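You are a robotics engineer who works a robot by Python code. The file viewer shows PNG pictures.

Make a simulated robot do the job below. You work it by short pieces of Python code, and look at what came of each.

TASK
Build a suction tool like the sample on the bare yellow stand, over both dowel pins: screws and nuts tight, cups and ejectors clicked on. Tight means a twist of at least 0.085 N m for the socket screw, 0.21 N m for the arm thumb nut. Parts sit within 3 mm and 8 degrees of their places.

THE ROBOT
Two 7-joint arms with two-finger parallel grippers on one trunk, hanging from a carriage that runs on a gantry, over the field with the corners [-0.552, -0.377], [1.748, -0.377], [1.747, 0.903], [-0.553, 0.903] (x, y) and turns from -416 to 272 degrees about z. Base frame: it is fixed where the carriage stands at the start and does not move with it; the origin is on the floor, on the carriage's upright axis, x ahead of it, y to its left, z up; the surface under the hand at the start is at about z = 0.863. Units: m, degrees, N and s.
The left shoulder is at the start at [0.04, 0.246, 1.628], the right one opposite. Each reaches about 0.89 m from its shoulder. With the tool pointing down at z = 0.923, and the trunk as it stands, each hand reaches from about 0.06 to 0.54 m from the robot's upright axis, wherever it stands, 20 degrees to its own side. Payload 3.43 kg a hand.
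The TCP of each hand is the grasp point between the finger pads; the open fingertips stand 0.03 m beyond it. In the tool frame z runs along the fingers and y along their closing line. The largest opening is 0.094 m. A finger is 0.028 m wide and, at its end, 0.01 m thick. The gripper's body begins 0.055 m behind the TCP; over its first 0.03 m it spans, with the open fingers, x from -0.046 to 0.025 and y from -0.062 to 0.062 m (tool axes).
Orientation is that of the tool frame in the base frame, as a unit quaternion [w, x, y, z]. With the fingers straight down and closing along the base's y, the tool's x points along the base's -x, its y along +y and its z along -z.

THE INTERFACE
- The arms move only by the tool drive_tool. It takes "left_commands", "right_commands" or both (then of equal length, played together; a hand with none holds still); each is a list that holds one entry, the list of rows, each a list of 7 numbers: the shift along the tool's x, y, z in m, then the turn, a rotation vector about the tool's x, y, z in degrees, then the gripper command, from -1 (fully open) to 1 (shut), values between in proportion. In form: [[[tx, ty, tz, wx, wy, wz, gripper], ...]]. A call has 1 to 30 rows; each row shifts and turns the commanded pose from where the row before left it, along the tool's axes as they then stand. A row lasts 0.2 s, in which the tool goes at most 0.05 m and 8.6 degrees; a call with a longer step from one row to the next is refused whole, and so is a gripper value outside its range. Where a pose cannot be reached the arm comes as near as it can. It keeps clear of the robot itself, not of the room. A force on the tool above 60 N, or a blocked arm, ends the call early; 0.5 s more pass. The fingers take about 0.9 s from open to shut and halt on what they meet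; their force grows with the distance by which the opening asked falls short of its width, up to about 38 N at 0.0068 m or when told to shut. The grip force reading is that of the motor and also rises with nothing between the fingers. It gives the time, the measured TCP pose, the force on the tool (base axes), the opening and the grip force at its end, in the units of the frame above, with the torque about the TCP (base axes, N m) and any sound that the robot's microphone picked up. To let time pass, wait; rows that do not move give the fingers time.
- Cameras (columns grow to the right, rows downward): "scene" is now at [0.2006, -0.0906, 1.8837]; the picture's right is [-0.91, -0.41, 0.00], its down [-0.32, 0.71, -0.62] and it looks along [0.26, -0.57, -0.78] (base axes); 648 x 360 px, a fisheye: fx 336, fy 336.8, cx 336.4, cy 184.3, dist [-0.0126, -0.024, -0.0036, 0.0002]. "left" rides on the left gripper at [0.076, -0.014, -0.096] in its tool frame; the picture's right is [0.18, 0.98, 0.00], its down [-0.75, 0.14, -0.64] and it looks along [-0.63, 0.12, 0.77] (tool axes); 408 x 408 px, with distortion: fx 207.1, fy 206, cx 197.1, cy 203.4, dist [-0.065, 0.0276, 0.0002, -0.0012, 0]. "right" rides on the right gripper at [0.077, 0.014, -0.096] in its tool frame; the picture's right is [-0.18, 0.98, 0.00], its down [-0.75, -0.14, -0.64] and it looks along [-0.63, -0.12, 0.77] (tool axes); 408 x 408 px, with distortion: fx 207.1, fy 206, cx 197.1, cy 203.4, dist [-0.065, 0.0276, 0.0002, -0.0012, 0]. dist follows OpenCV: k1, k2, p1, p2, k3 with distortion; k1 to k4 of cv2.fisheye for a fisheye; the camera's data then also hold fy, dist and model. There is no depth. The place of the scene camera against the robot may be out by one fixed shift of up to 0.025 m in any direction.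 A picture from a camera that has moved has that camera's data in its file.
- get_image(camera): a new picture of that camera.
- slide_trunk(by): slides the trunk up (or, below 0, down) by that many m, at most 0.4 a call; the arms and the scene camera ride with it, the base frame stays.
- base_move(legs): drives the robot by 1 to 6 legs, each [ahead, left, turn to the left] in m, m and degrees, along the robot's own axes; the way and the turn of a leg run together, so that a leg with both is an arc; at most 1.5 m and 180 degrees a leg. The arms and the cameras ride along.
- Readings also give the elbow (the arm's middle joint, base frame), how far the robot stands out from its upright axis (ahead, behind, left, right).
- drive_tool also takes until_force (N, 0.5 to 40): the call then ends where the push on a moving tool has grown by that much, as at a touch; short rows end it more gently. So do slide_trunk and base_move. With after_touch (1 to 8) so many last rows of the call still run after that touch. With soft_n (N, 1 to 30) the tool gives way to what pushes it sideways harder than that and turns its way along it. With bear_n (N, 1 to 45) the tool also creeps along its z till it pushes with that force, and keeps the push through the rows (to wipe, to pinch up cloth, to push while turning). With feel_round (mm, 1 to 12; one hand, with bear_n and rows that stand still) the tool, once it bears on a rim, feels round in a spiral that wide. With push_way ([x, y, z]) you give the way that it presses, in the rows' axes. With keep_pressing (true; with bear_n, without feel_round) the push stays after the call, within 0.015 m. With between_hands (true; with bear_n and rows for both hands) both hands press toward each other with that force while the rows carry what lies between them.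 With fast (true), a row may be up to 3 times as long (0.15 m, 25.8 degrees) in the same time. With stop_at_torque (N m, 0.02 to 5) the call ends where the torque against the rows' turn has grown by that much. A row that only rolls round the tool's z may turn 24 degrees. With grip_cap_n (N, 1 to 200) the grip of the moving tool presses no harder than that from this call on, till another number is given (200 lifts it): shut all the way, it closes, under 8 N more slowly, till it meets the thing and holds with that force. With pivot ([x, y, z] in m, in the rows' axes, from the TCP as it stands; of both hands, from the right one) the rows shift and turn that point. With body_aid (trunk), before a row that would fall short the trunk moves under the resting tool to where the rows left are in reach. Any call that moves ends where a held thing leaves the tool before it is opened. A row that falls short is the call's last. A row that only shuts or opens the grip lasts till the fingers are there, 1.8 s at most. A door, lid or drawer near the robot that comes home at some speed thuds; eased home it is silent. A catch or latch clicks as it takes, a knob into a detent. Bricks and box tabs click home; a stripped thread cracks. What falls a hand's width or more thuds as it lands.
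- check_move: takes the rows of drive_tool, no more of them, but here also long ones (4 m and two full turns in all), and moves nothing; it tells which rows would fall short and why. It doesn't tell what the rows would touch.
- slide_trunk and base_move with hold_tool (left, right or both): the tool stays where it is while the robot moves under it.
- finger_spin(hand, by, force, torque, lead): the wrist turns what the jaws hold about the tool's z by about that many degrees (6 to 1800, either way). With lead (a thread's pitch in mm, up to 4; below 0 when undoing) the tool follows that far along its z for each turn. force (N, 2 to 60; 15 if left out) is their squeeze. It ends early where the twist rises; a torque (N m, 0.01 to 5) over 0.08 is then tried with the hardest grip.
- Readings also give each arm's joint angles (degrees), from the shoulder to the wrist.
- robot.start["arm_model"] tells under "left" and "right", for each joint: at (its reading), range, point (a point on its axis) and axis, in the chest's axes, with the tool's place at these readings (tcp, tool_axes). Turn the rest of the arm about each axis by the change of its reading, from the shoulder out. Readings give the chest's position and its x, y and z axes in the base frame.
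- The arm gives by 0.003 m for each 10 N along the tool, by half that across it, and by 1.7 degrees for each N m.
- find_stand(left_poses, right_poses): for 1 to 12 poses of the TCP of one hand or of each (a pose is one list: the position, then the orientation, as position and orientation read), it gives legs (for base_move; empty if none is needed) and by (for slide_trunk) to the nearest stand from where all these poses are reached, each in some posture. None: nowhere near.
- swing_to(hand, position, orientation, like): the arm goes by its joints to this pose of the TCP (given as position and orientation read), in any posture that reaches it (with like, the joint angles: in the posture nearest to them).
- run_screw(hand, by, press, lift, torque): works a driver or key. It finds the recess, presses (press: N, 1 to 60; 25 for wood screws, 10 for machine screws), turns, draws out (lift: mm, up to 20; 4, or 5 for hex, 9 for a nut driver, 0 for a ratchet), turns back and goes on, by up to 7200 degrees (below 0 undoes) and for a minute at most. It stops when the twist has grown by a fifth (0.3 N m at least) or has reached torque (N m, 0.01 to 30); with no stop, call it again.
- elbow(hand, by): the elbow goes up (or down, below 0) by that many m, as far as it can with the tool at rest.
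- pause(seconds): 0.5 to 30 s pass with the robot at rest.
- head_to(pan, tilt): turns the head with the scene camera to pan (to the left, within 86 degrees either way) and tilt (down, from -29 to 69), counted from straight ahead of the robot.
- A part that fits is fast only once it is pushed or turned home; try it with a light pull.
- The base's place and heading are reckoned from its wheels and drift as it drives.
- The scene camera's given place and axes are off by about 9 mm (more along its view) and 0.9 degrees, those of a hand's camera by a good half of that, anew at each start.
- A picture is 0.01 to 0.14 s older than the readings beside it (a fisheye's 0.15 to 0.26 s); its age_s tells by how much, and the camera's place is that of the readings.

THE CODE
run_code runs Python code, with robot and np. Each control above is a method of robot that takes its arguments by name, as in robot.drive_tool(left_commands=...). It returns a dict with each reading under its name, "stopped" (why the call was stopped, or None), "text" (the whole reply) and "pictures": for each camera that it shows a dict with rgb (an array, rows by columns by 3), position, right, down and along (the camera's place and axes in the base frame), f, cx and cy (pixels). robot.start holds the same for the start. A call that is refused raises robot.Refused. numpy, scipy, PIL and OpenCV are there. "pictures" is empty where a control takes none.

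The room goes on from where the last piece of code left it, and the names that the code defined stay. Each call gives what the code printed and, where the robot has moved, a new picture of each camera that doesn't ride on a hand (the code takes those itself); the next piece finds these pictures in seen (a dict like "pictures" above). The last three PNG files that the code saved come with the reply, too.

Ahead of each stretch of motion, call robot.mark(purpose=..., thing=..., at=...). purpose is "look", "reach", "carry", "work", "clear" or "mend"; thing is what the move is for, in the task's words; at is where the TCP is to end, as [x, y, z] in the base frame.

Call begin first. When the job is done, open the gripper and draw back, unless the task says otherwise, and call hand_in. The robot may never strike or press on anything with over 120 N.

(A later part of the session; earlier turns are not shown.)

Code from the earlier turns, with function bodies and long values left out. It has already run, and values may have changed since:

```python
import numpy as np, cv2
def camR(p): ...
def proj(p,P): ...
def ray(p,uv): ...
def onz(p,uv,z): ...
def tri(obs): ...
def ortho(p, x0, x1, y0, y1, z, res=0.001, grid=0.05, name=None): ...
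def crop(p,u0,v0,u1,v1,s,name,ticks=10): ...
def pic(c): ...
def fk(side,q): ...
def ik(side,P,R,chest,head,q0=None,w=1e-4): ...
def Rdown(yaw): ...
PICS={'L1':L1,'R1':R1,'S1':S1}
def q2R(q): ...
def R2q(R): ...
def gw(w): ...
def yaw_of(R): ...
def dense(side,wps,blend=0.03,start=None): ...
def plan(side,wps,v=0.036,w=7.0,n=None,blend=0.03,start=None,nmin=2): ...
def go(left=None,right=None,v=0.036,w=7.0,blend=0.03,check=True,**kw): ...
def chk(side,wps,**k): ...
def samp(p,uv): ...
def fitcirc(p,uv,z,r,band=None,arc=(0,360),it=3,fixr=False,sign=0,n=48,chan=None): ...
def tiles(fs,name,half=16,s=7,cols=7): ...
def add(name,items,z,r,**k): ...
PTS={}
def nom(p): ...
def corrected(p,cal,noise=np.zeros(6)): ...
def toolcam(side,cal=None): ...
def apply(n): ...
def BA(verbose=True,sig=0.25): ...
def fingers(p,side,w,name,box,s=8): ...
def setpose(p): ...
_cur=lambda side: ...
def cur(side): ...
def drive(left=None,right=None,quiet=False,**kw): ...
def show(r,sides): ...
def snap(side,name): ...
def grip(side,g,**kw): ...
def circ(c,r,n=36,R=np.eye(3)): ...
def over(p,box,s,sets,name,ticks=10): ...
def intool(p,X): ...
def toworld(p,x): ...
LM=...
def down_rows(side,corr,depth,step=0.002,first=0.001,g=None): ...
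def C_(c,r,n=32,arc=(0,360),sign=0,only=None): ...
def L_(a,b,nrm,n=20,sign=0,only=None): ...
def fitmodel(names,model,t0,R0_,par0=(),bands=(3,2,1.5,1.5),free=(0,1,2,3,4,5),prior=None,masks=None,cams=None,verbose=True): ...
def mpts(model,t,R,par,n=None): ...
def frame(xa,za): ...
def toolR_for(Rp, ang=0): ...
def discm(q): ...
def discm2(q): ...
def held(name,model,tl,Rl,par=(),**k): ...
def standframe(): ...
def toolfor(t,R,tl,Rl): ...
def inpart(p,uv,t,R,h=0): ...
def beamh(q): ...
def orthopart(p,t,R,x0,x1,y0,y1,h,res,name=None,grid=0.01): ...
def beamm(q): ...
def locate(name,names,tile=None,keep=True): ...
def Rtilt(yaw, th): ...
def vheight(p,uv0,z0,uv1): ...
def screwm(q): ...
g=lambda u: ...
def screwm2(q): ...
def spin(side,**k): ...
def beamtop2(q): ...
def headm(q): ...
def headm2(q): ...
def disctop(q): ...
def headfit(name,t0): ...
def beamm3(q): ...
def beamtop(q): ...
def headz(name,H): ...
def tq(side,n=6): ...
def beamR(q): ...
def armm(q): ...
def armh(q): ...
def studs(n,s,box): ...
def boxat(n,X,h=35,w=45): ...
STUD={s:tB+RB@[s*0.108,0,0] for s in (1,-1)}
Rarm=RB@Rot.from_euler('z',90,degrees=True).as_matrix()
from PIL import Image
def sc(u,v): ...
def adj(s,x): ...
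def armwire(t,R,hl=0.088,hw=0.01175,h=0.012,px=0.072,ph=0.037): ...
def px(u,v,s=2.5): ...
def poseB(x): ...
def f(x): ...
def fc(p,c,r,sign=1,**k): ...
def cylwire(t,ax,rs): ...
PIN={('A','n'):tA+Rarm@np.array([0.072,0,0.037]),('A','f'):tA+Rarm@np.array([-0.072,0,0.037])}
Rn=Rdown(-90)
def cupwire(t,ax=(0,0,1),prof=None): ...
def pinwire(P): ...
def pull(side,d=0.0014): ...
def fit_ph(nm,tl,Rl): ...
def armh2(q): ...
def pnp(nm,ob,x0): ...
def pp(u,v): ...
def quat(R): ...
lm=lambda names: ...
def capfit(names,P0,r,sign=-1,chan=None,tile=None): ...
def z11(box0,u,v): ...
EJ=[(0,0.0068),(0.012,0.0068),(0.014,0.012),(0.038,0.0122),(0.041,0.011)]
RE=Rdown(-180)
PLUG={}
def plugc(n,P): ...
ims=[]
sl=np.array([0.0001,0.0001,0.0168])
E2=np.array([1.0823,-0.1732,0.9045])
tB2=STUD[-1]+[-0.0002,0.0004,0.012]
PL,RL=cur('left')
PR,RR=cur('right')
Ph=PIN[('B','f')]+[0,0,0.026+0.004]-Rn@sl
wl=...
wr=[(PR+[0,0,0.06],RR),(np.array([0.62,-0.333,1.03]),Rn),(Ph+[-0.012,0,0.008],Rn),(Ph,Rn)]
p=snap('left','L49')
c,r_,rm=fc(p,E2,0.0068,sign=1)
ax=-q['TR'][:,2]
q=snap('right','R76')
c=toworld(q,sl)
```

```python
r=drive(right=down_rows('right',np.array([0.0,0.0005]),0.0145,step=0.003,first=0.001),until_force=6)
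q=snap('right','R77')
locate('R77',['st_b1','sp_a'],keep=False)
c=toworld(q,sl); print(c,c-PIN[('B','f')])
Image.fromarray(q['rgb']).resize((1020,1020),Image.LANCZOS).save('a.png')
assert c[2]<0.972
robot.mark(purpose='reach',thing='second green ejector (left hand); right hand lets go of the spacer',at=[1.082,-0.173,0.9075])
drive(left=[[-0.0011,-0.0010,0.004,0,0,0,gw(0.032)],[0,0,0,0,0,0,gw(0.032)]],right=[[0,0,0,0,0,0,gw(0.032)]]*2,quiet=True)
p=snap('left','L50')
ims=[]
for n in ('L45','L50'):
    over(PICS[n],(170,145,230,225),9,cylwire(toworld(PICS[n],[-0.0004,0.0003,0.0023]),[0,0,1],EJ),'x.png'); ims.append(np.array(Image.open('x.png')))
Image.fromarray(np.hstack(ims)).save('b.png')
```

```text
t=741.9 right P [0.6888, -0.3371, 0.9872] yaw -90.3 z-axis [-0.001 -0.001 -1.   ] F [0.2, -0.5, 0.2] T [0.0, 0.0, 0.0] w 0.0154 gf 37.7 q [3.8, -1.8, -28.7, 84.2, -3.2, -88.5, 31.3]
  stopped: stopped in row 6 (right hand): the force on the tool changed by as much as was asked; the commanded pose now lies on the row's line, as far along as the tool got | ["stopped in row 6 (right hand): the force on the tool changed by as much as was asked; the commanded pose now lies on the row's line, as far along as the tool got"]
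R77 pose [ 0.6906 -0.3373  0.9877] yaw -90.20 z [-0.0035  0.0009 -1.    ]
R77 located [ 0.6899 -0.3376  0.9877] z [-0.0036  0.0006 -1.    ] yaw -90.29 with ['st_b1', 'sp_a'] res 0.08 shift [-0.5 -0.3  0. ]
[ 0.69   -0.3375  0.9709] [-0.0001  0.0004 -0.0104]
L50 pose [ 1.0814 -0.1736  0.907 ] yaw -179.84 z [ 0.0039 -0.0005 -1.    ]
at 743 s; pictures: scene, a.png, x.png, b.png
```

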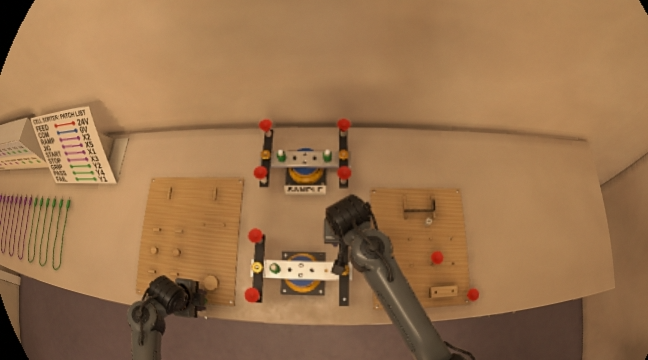

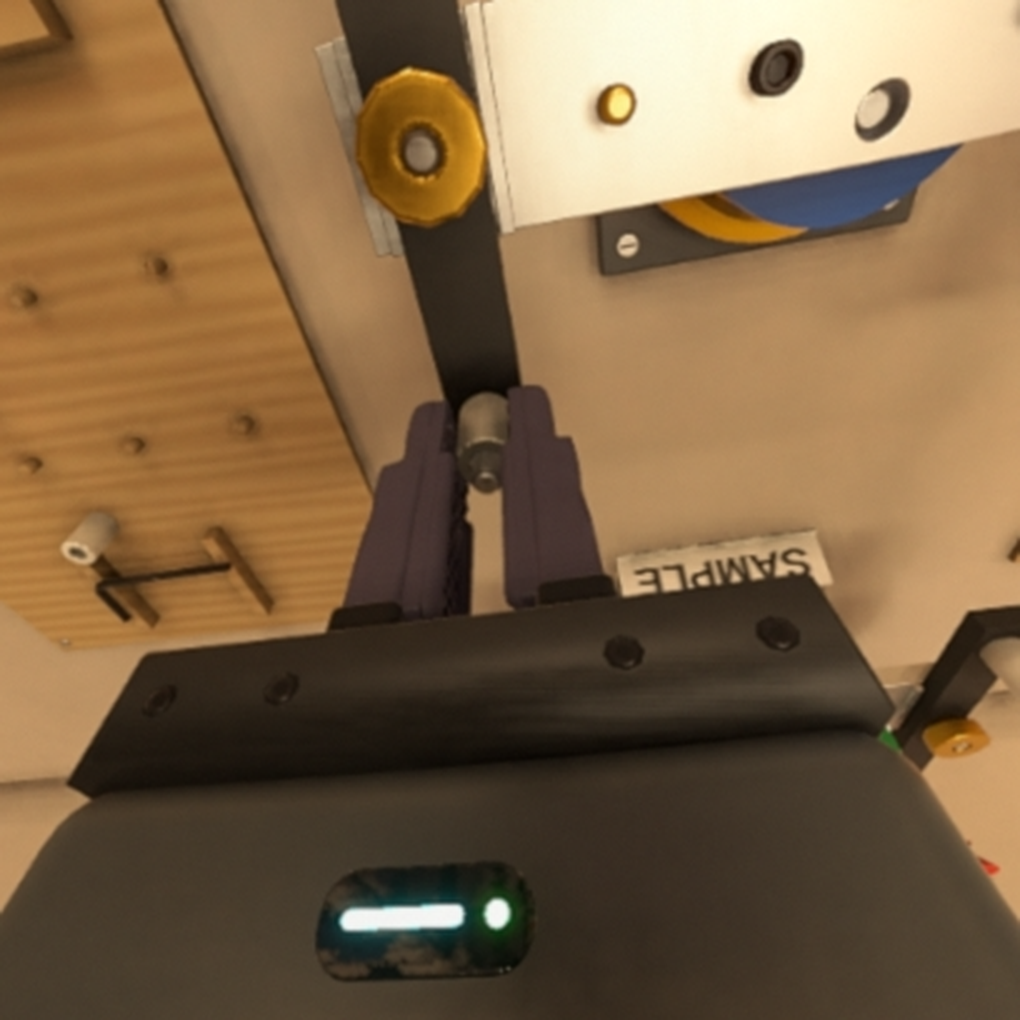

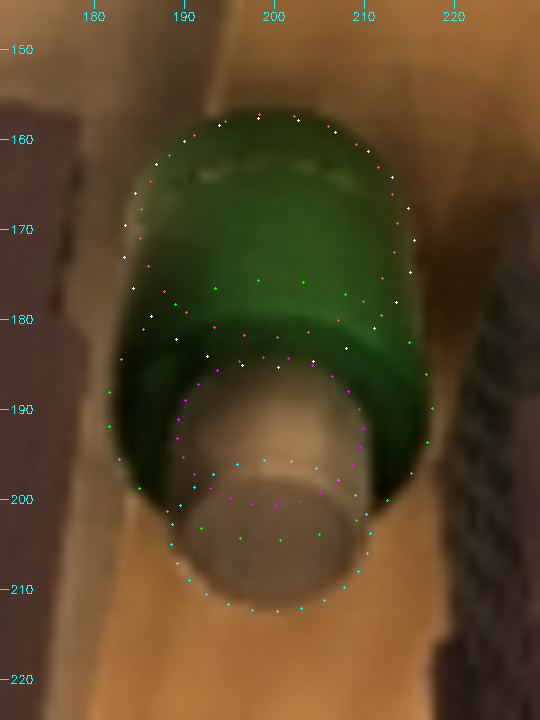

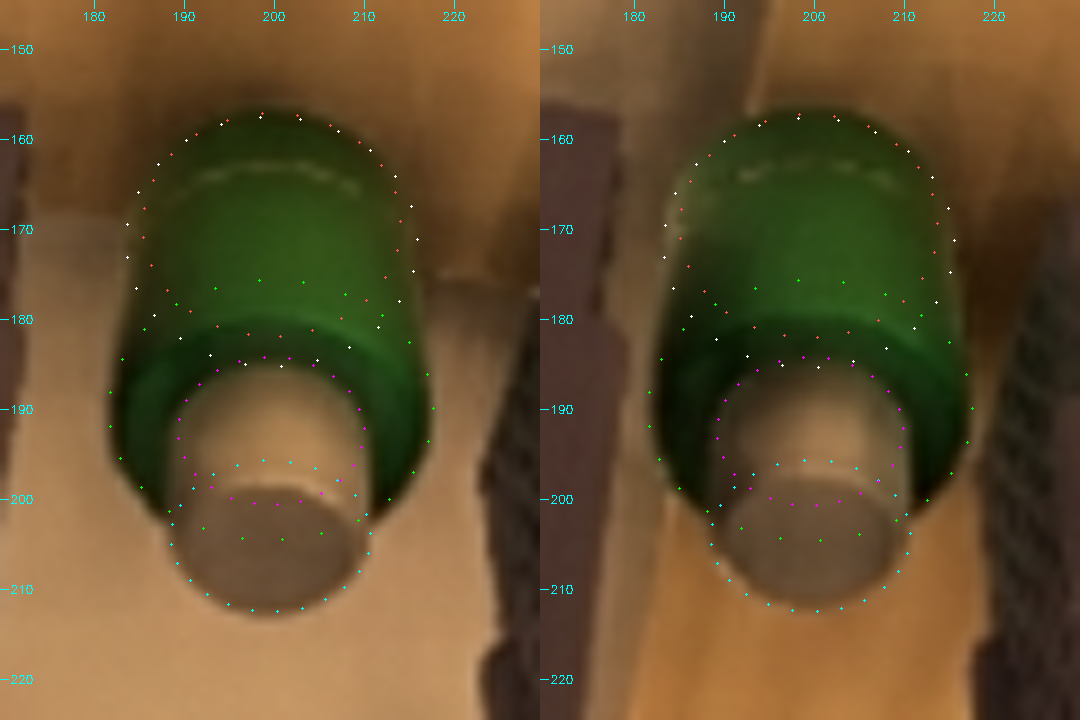

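```python
q=PICS['R77']
kc=onz(q,px(100,585),0.877); print('key corner',kc,'rail start',onz(q,px(98,560),0.874), 'key far end',onz(q,px(228,568),0.877))
assert kc[1]<-0.43
grip('left',1.0)
p=snap('left','L51')
over(p,(170,145,230,225),9,cylwire(toworld(p,[-0.0004,0.0003,0.0023]),[0,0,1],EJ),'c.png')
eb=np.array([-0.0002,0.0004,0.0422]); el=np.array([-0.0002,0.0003,0.0023])
PL,RL=cur('left'); PR,RR=cur('right'); Pc=PTS['sp_a']
Ph=PLUG[-1]+[0,0,0.005]-RE@eb
robot.mark(purpose='carry',thing='second ejector onto the brass plug (left hand); right hand to the last spacer',at=list(map(float,Ph-[0,0,0.013])))
wl=[(np.array([PL[0],PL[1],0.96]),RE),(np.array([0.97,-0.262,1.04]),RE),(np.array([0.80,-0.267,1.04]),RE),(Ph+[0.006,0,0.02],RE),(Ph,RE)]
wr=[(PR+[0,0,0.04],RR),(np.array([Pc[0]+0.03,Pc[1]+0.01,1.01]),Rn),(np.array([Pc[0],Pc[1],0.96]),Rn),(np.array([Pc[0],Pc[1],0.9095]),Rn)]
go(left=wl,right=wr,blend=0.012)
p=snap('left','L52'); q=snap('right','R78')
Image.fromarray(p['rgb']).resize((1020,1020),Image.LANCZOS).save('a.png')
Image.fromarray(q['rgb']).resize((1020,1020),Image.LANCZOS).save('b.png')
c,r_,rm=fc(q,Pc,0.0043); print(c,r_,rm,intool(q,c))
```

```text
key corner [ 0.423  -0.4447  0.877 ] rail start [ 0.4331 -0.4272  0.874 ] key far end [ 0.5113 -0.4453  0.877 ]
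t=743.5 left P [1.0828, -0.1725, 0.9071] yaw -179.9 z-axis [ 0.006  0.    -1.   ] F [-0.1, -0.4, -0.8] T [0.01, 0.06, 0.01] w 0.022 gf 38.2 q [-26.5, 8.3, 14.9, 96.1, -37.9, -67.5, -63.2]
L51 pose [ 1.0814 -0.1735  0.9069] yaw -179.84 z [ 0.0038 -0.0004 -1.    ]
t=747.0 left P [0.7355, -0.2679, 0.9864] yaw -179.9 z-axis [ 0.002  0.    -1.   ] F [0.5, -0.9, -0.9] T [0.01, 0.03, -0.02] w 0.022 gf 38.1 q [1.2, 0.2, -33.6, 88.0, -38.2, -88.7, -17.1]
t=747.0 right P [0.4492, -0.4069, 0.9097] yaw -89.8 z-axis [-0.001  0.001 -1.   ] F [-0.3, 0.2, -0.4] T [0.01, 0.02, -0.01] w 0.0323 gf 0.0 q [11.9, 3.7, 2.9, 61.8, -10.5, -73.7, 5.3]
L52 pose [ 0.7345 -0.2664  0.9882] yaw -180.01 z [ 0.0013  0.0016 -1.    ]
R78 pose [ 0.4482 -0.4074  0.9084] yaw -89.64 z [-0.0024  0.0011 -1.    ]
[ 0.4471 -0.4063  0.8914] 0.0042918798507551115 0.2316563139344811 [ 0.0011 -0.001   0.0169]
at 747 s; pictures: scene, c.png, a.png, b.png
```

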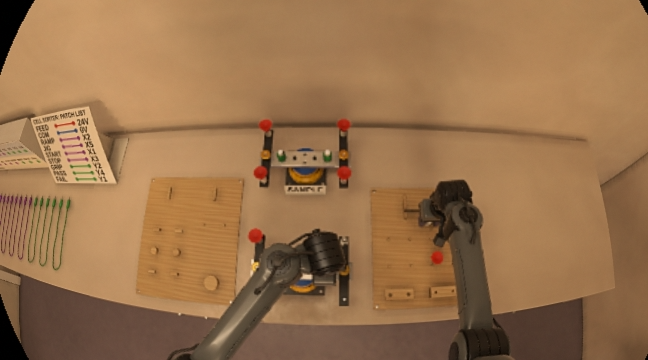

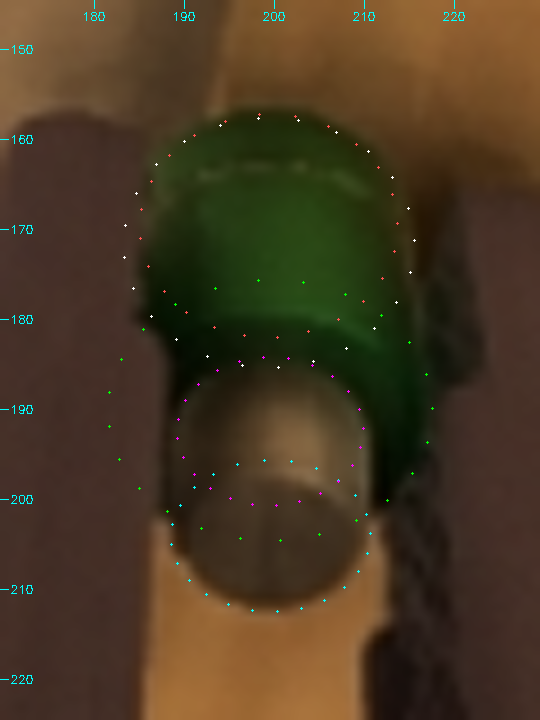

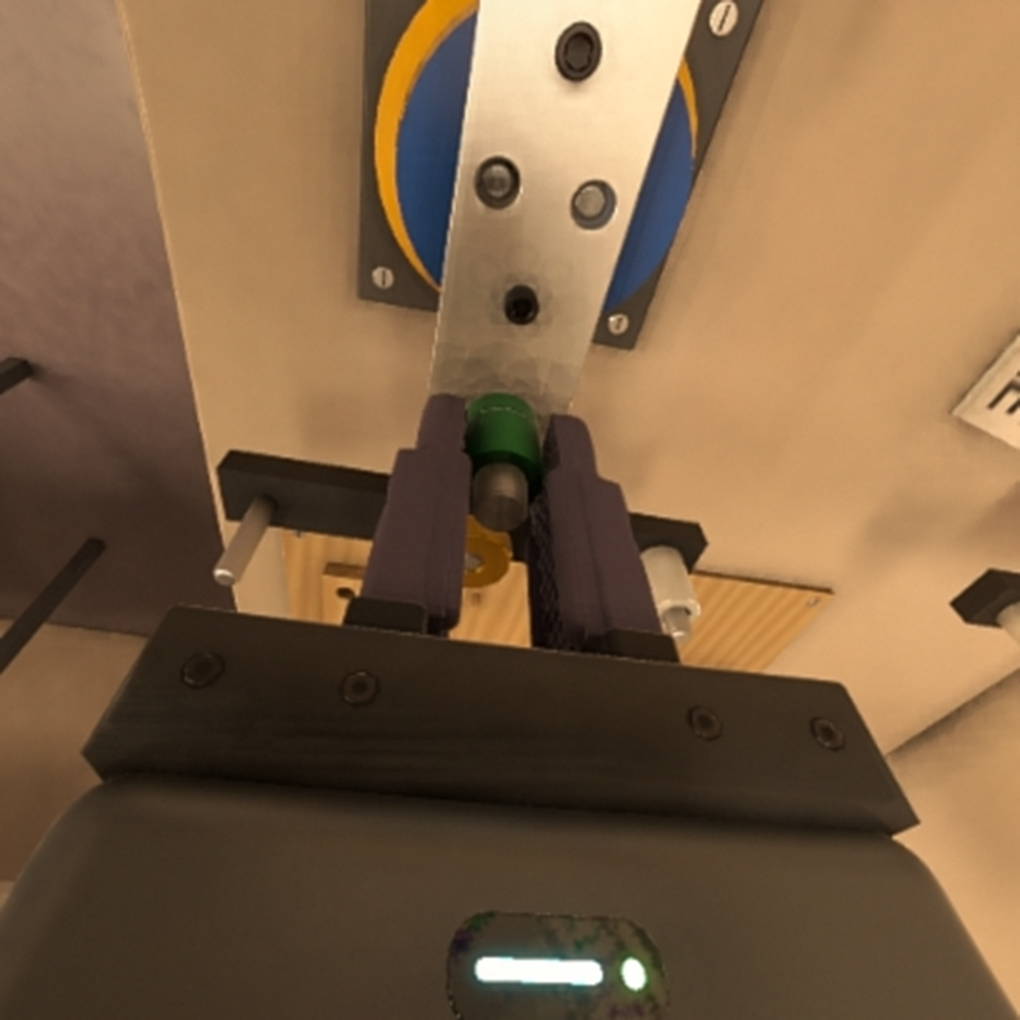

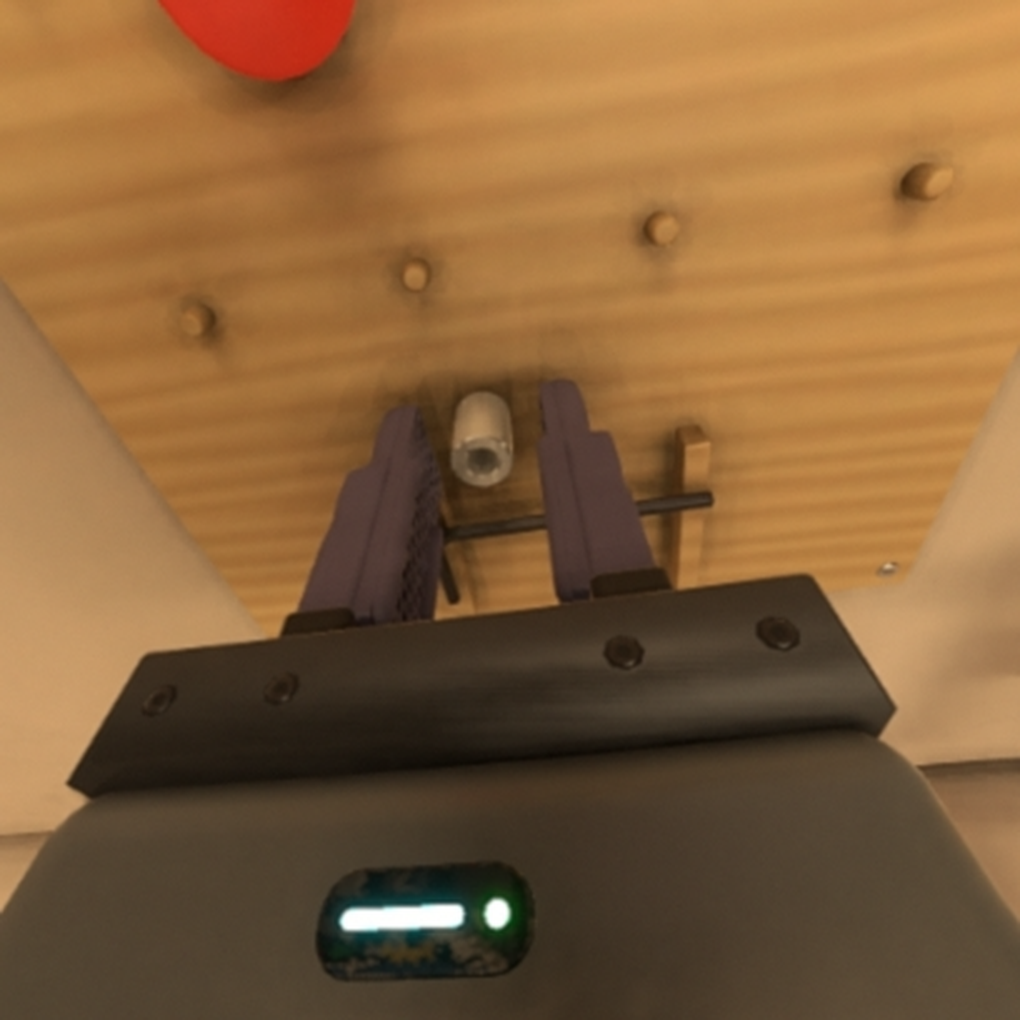

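```python
locate('L52',['st_b1','st_b2','st_b3'],tile='t.png',keep=False)
p=PICS['L52']
print(toworld(p,eb)-PLUG[-1])
for n in ('L52','L47','L42','R72','R76'):
    for k in ('st_far','st_near'):
        try: print(n,k,fc(PICS[n],PTS[k]*[1,1,0]+[0,0,0.9323],0.005,sign=1))
        except Exception as e: print(n,k,'x')
for n in ('R75','R76','R77'):
    uv=plugc(n,PLUG[-1]-[0,0,0.0041]); print(n,onz(PICS[n],uv,0.9362))
print('rail top/start',[onz(PICS['R78'],px(695,443),z) for z in (0.872,0.876)])
```

```text
L52 located [ 0.7358 -0.2672  0.9872] z [ 0.0025  0.0012 -1.    ] yaw -179.97 with ['st_b1', 'st_b2'] res 0.12 shift [ 1.2 -0.7 -0.9]
[ 0.0016 -0.0006  0.0047]
L52 st_far (array([ 0.7978, -0.2797,  0.9323]), 0.005810262186227889, 0.08095719977300017)
L52 st_near (array([ 0.798 , -0.2547,  0.9323]), 0.0057673102217267805, 0.07116210458816205)
L47 st_far (array([ 0.7985, -0.2788,  0.9323]), 0.005141939891357291, 0.1362585961644464)
L47 st_near (array([ 0.7981, -0.2542,  0.9323]), 0.004594728305065987, 0.33860042022776865)
L42 st_far (array([ 0.798 , -0.2795,  0.9323]), 0.005642143510189479, 0.08913942949888407)
L42 st_near (array([ 0.7981, -0.2545,  0.9323]), 0.0057644184650144075, 0.13039495493392056)
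R72 st_far (array([ 0.7981, -0.2793,  0.9323]), 0.005735990858005478, 0.1745254727017846)
R72 st_near (array([ 0.7981, -0.2544,  0.9323]), 0.0057624185329903715, 0.13813130660906645)
R76 st_far (array([ 0.798 , -0.2792,  0.9323]), 0.005865943131463329, 0.09663157479448145)
R76 st_near (array([ 0.8005, -0.2525,  0.9323]), 0.008047389089446192, 0.23766043619417448)
R75 [ 0.7339 -0.2664  0.9362]
R76 [ 0.7339 -0.2665  0.9362]
R77 [ 0.7338 -0.2666  0.9362]
rail top/start [array([ 0.5102, -0.4241,  0.872 ]), array([ 0.5089, -0.4213,  0.876 ])]
at 747 s; pictures: t.png
```

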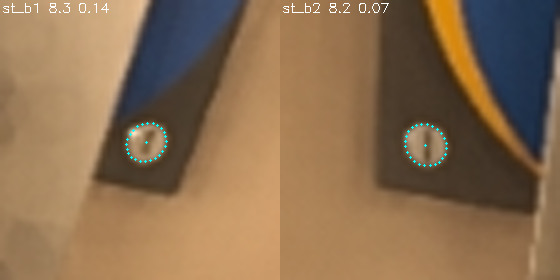

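```python
robot.mark(purpose='work',thing='second ejector, press on',at=[0.734,-0.2668,0.9745])
r=drive(left=down_rows('left',np.array([-0.0018,0.0004]),0.0165,step=0.0015,first=0.0002),until_force=6)
heard=[l for l in r['text'].split('\n') if 'heard' in l]; print(heard)
p=snap('left','L53')
locate('L53',['st_b1','st_b2'],keep=False)
print(toworld(p,eb)-PLUG[-1])
Image.fromarray(p['rgb']).resize((1020,1020),Image.LANCZOS).save('a.png')
if heard:
    robot.mark(purpose='work',thing='second ejector, light pull check',at=[0.734,-0.2668,0.976])
    pull('left',0.0012)
```

```text
t=749.9 left P [0.7331, -0.267, 0.975] yaw -179.9 z-axis [ 0.004  0.    -1.   ] F [2.8, -2.1, 0.0] T [-0.06, -0.12, 0.01] w 0.022 gf 38.1 q [2.4, 1.2, -35.8, 85.8, -37.0, -86.4, -16.2]
  stopped: stopped in row 12 (left hand): the force on the tool changed by as much as was asked; the commanded pose now lies on the row's line, as far along as the tool got | ['heard: snap', "stopped in row 12 (left hand): the force on the tool changed by as much as was asked; the commanded pose now lies on the row's line, as far along as the tool got"]
['heard: snap']
L53 pose [ 0.7358 -0.2664  0.9761] yaw -179.89 z [ 0.0057 -0.0019 -1.    ]
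L53 located [ 0.7345 -0.2663  0.9758] z [ 0.0048 -0.0015 -1.    ] yaw -179.86 with ['st_b1', 'st_b2'] res 0.14 shift [-1.2  0.1 -0.4]
[ 0.0003  0.0001 -0.0067]
t=751.2 left P [0.7331, -0.267, 0.975] yaw -179.9 z-axis [ 0.004 -0.002 -1.   ] F [1.5, -3.4, -3.9] T [-0.09, -0.09, 0.03] w 0.022 gf 37.6 q [2.3, 1.2, -35.9, 85.9, -37.0, -86.4, -16.2]
['left_mean force: [1.32, -2.96, -3.47]']
at 751 s; pictures: scene, a.png
```

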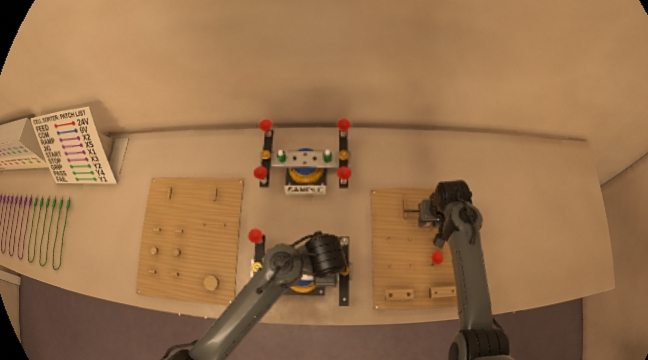

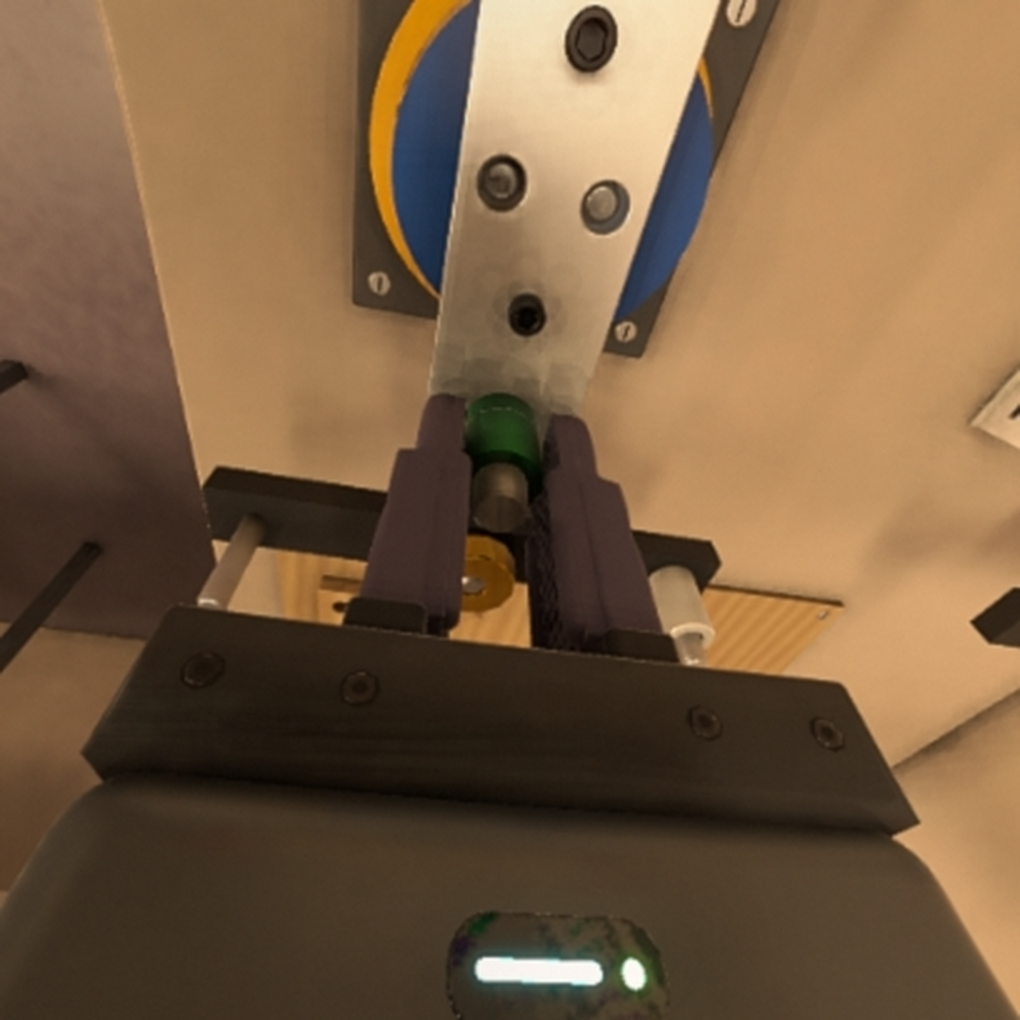

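```python
robot.mark(purpose='clear',thing='second ejector on the beam (left hand); right hand grips the last spacer',at=[1.06,-0.26,1.045])
drive(left=[[0,0,0,0,0,0,gw(0.040)]]*2,right=[[0.001,-0.0011,-0.001,0,0,0,gw(0.024)],[0,0,0,0,0,0,gw(0.024)]],quiet=True)
grip('right',1.0)
q=snap('right','R79')
sl=np.array([0.0001,0.0001,0.018])
over(q,(170,145,220,210),10,cylwire(toworld(q,sl),[0,0,1],[(0,0.0043),(0,0.0082),(0.026,0.0082)]),'c.png')
PL,RL=cur('left'); PR,RR=cur('right')
PIN[('B','f')]=PIN[('B','f')]+[0,0.0003,0]; PIN[('B','n')]=PIN[('B','n')]+[0,0.0003,0]
Ph=PIN[('B','n')]+[0,0,0.026+0.0045]-Rn@sl
robot.mark(purpose='carry',thing='spacer onto the near pin of the second arm (right hand); left hand draws back',at=list(map(float,Ph-[0,0,0.041])))
wl=[(PL+[0,0,0.068],RE),(np.array([0.90,-0.267,1.048]),RE),(np.array([1.06,-0.26,1.045]),RE,-1.0)]
wr=[(PR+[0,0,0.05],RR),(np.array([0.55,-0.29,0.99]),Rn),(np.array([0.64,-0.21,1.035]),Rn),(Ph+[-0.012,0,0.008],Rn),(Ph,Rn)]
go(left=wl,right=wr,blend=0.015)
q=snap('right','R80')
Image.fromarray(q['rgb']).resize((1020,1020),Image.LANCZOS).save('a.png')
locate('R80',['st_b2','st_b4','blkh1','blkh2','bs5'],keep=False)
c=toworld(q,sl); ax=-q['TR'][:,2]; print(c-ax*0.026-PIN[('B','n')])
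over(q,(170,125,220,200),12,[np.vstack(cylwire(c,ax,[(0,0.0043),(0,0.0082),(0.026,0.0082)])),np.vstack(cylwire(PIN[('B','n')],[0,0,1],[(0,0.0025),(0.002,0.004),(0.037,0.004)]))],'b.png')
```

```text
t=753.0 right P [0.4476, -0.4067, 0.9104] yaw -89.8 z-axis [-0.001  0.001 -1.   ] F [0.0, 0.0, -0.7] T [0.02, 0.01, 0.0] w 0.0154 gf 37.9 q [11.6, 3.7, 3.1, 62.3, -10.6, -73.9, 5.3]
R79 pose [ 0.449  -0.406   0.9089] yaw -89.78 z [-0.001 -0.    -1.   ]
t=755.9 left P [1.0602, -0.2599, 1.0462] yaw -180.0 z-axis [ 0.    -0.002 -1.   ] F [-0.4, 0.4, 0.8] T [-0.02, -0.05, 0.01] w 0.0938 gf 0.1 q [-12.1, -12.6, 28.6, 113.5, -36.1, -98.3, -84.0]
t=755.9 right P [0.6892, -0.1944, 1.0292] yaw -89.8 z-axis [-0.001  0.001 -1.   ] F [0.9, 0.1, 0.2] T [-0.03, 0.01, 0.02] w 0.0154 gf 38.2 q [-12.4, 10.7, -40.6, 111.3, -1.2, -95.1, 41.9]
R80 pose [ 0.6905 -0.1947  1.031 ] yaw -89.76 z [-0.0011  0.0026 -1.    ]
R80 located [ 0.6906 -0.1948  1.0307] z [-0.0005  0.0024 -1.    ] yaw -89.83 with ['st_b2', 'st_b4', 'blkh1', 'blkh2', 'bs5'] res 0.45 shift [ 0.1 -0.  -0.3]
[ 0.0003 -0.0009  0.0054]
at 756 s; pictures: scene, c.png, a.png, b.png
```

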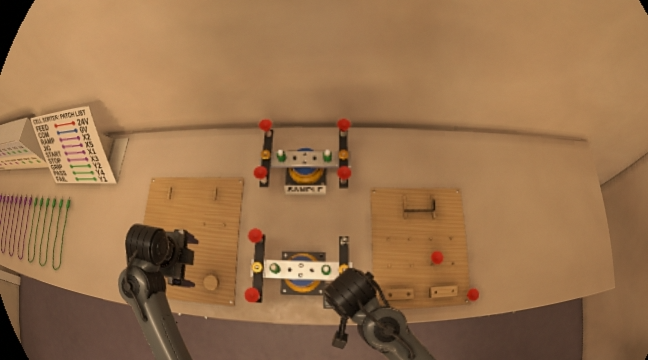

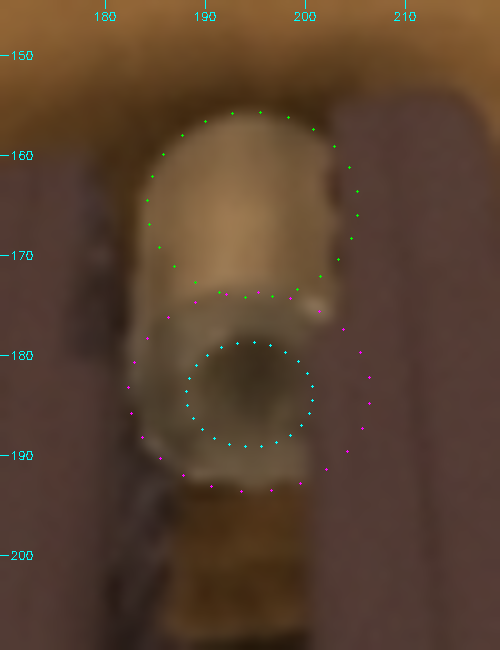

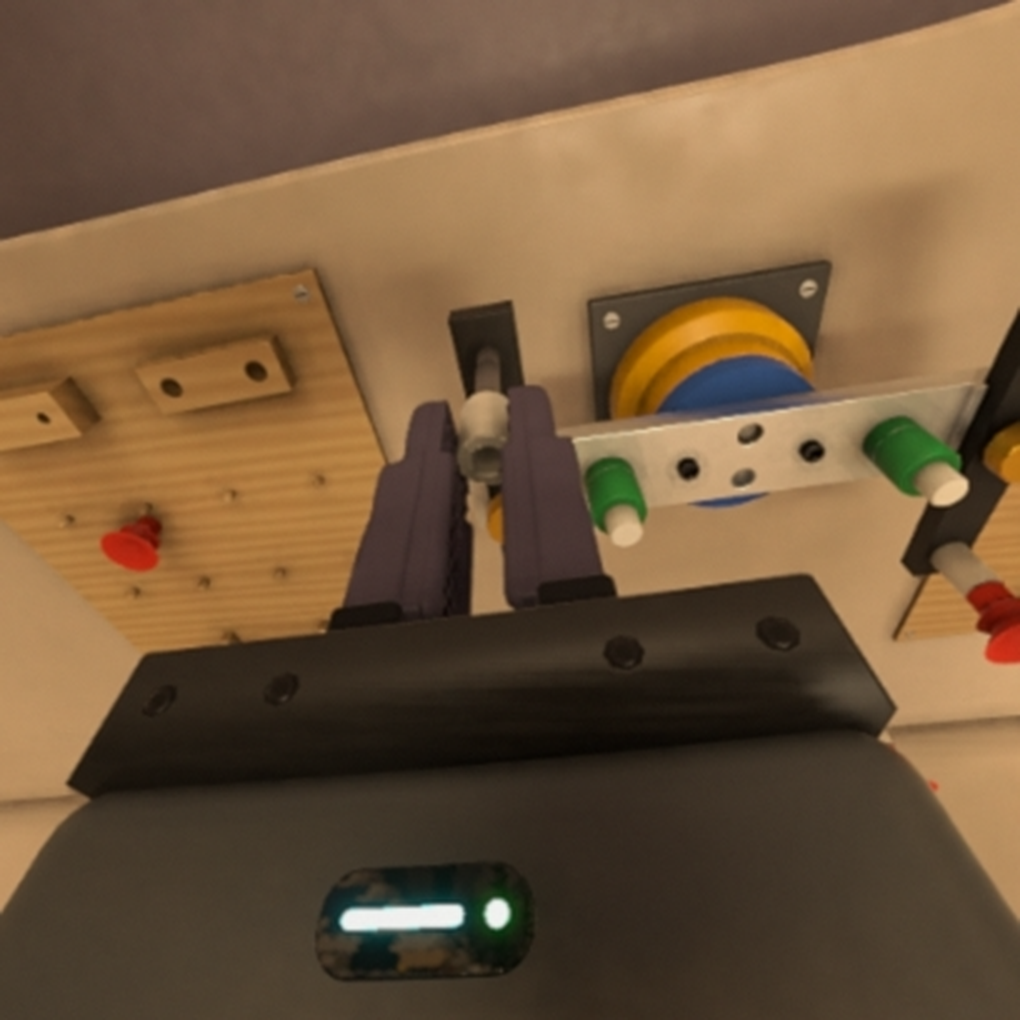

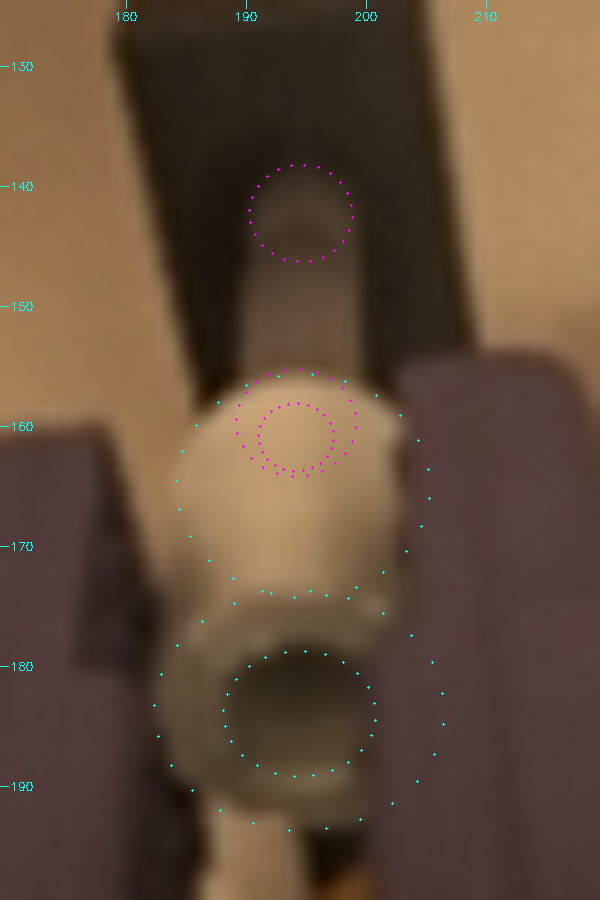

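```python
r=drive(right=down_rows('right',np.array([-0.0001,0.0008]),0.046,step=0.003,first=0.0005),until_force=5)
q=snap('right','R81')
locate('R81',['st_b2','st_b4','blkh1','blkh2','bs5'],keep=False)
c=toworld(q,sl); print(c,c-PIN[('B','n')])
Image.fromarray(q['rgb']).resize((1020,1020),Image.LANCZOS).save('a.png')
P0=onz(PICS['R80'],px(131,551),0.893)
for n in ('R80','R81'): print(fc(PICS[n],P0,0.0177,sign=1,chan=(-0.5,1,0.5)))
PTS['cup470']=fc(PICS['R80'],P0,0.0177,sign=1,chan=(-0.5,1,0.5))[0]; LM['cup470']=LM['cup350']
over(PICS['R73'],(0,150,60,225),10,[cupwire(PTS['cup470'])],'b.png')
over(PICS['R68'],(165,190,215,250),10,[cupwire(PTS['cup470'])],'c.png')
```

```text
t=759.8 right P [0.6895, -0.193, 0.9906] yaw -89.8 z-axis [-0.001  0.001 -1.   ] F [0.5, 0.2, -0.3] T [0.0, -0.06, 0.02] w 0.0154 gf 38.3 q [-12.1, 10.8, -41.0, 104.8, -1.0, -88.8, 42.0]
  stopped: stopped in row 17 (right hand): the force on the tool changed by as much as was asked; the commanded pose now lies on the row's line, as far along as the tool got | ["stopped in row 17 (right hand): the force on the tool changed by as much as was asked; the commanded pose now lies on the row's line, as far along as the tool got"]
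R81 pose [ 0.6902 -0.1919  0.9893] yaw -89.66 z [-0.0018  0.0005 -1.    ]
R81 located [ 0.69   -0.1923  0.9903] z [ 0.0002 -0.0002 -1.    ] yaw -89.78 with ['st_b2', 'st_b4', 'blkh1', 'blkh2', 'bs5'] res 0.32 shift [-0.2 -0.4  1. ]
[ 0.6901 -0.1922  0.9723] [-0.0002  0.0014 -0.009 ]
(array([ 0.4318, -0.3012,  0.893 ]), 0.0175919397160429, 0.2184316220419778)
(array([ 0.4309, -0.3015,  0.893 ]), 0.017554009783585667, 0.17386146594222282)
at 760 s; pictures: scene, a.png, b.png, c.png
```

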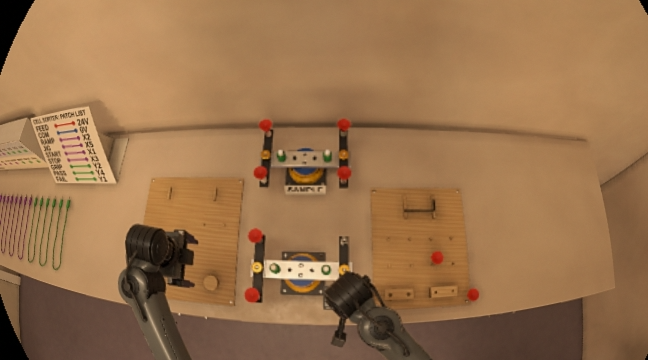

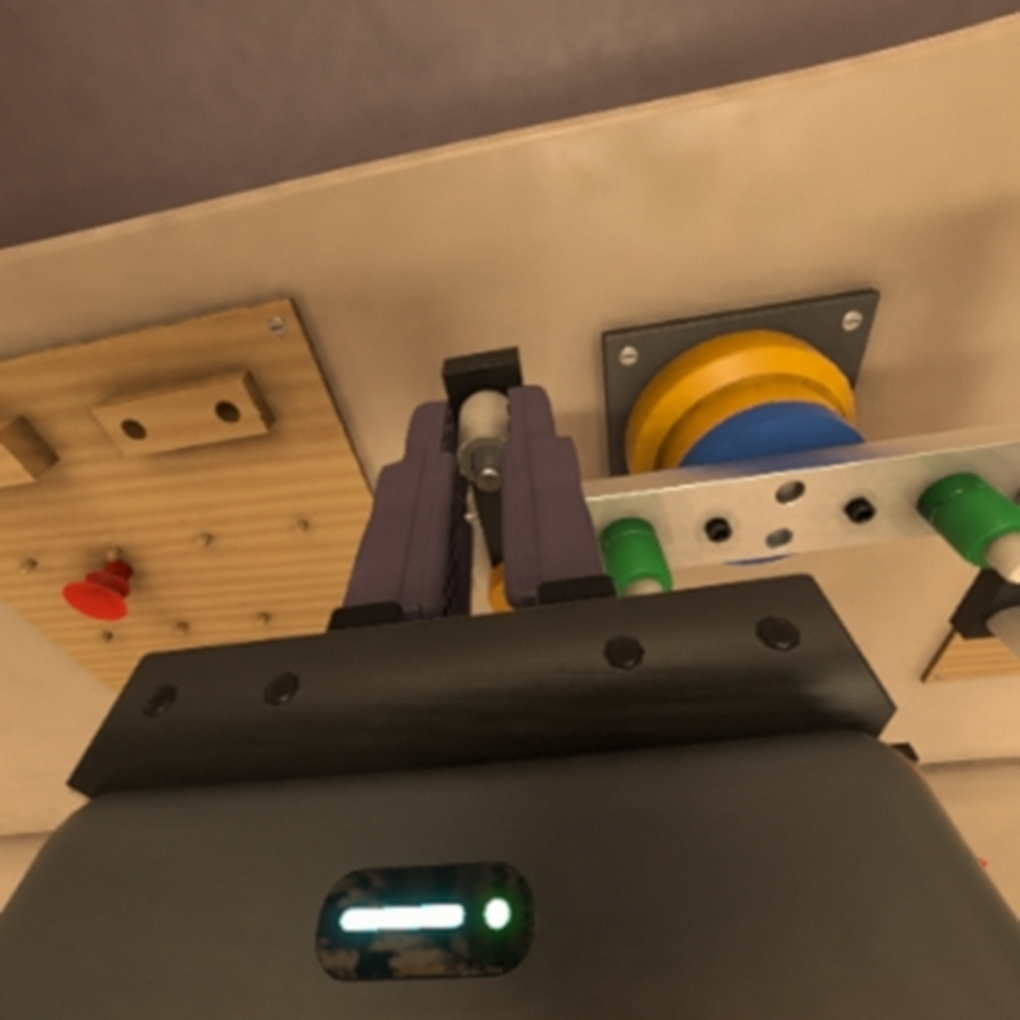

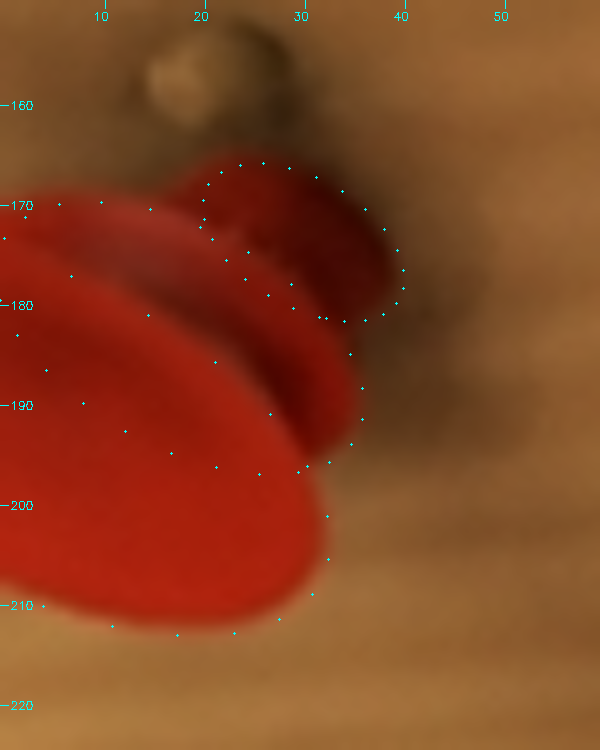

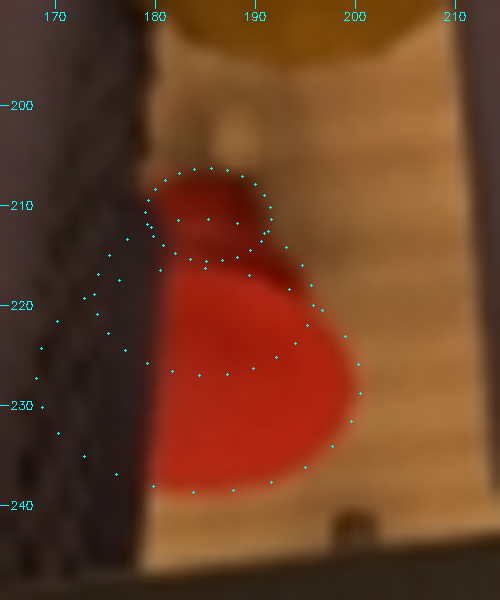

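```python
robot.mark(purpose='clear',thing='spacer on the near pin of the second arm',at=[0.690,-0.193,1.03])
grip('right',gw(0.034),quiet=True)
PR,RR=cur('right'); Pc=PTS['cup470']=np.array([0.4315,-0.3012,0.893])
robot.mark(purpose='reach',thing='third red suction cup',at=[float(Pc[0]),float(Pc[1]),0.908])
go(right=[(PR+[0,0,0.04],RR),(np.array([0.60,-0.23,1.02]),Rn,gw(0.052)),(np.array([Pc[0]+0.01,Pc[1]+0.004,0.975]),Rn),(np.array([Pc[0],Pc[1],0.95]),Rn),(np.array([Pc[0],Pc[1],0.908]),Rn)],blend=0.012)
q=snap('right','R82')
Image.fromarray(q['rgb']).resize((1020,1020),Image.LANCZOS).save('a.png')
c,r_,rm=fc(q,Pc,0.0177,sign=1,chan=(-0.5,1,0.5)); ci=intool(q,c); print(c,r_,rm,ci)
over(q,(150,140,240,220),10,[cupwire(c)],'b.png')
```

```text
t=763.5 right P [0.4293, -0.3033, 0.909] yaw -90.2 z-axis [-0.003  0.    -1.   ] F [-1.2, 0.2, -0.6] T [0.03, 0.0, 0.01] w 0.0525 gf 0.0 q [-6.4, 1.5, 9.2, 82.6, -10.3, -76.3, 0.3]
R82 pose [ 0.4296 -0.3025  0.9088] yaw -90.23 z [-0.003   0.0018 -1.    ]
[ 0.4309 -0.3015  0.893 ] 0.017696771500758695 0.15778582179884137 [0.001  0.0013 0.0158]
at 763 s; pictures: scene, a.png, b.png
```

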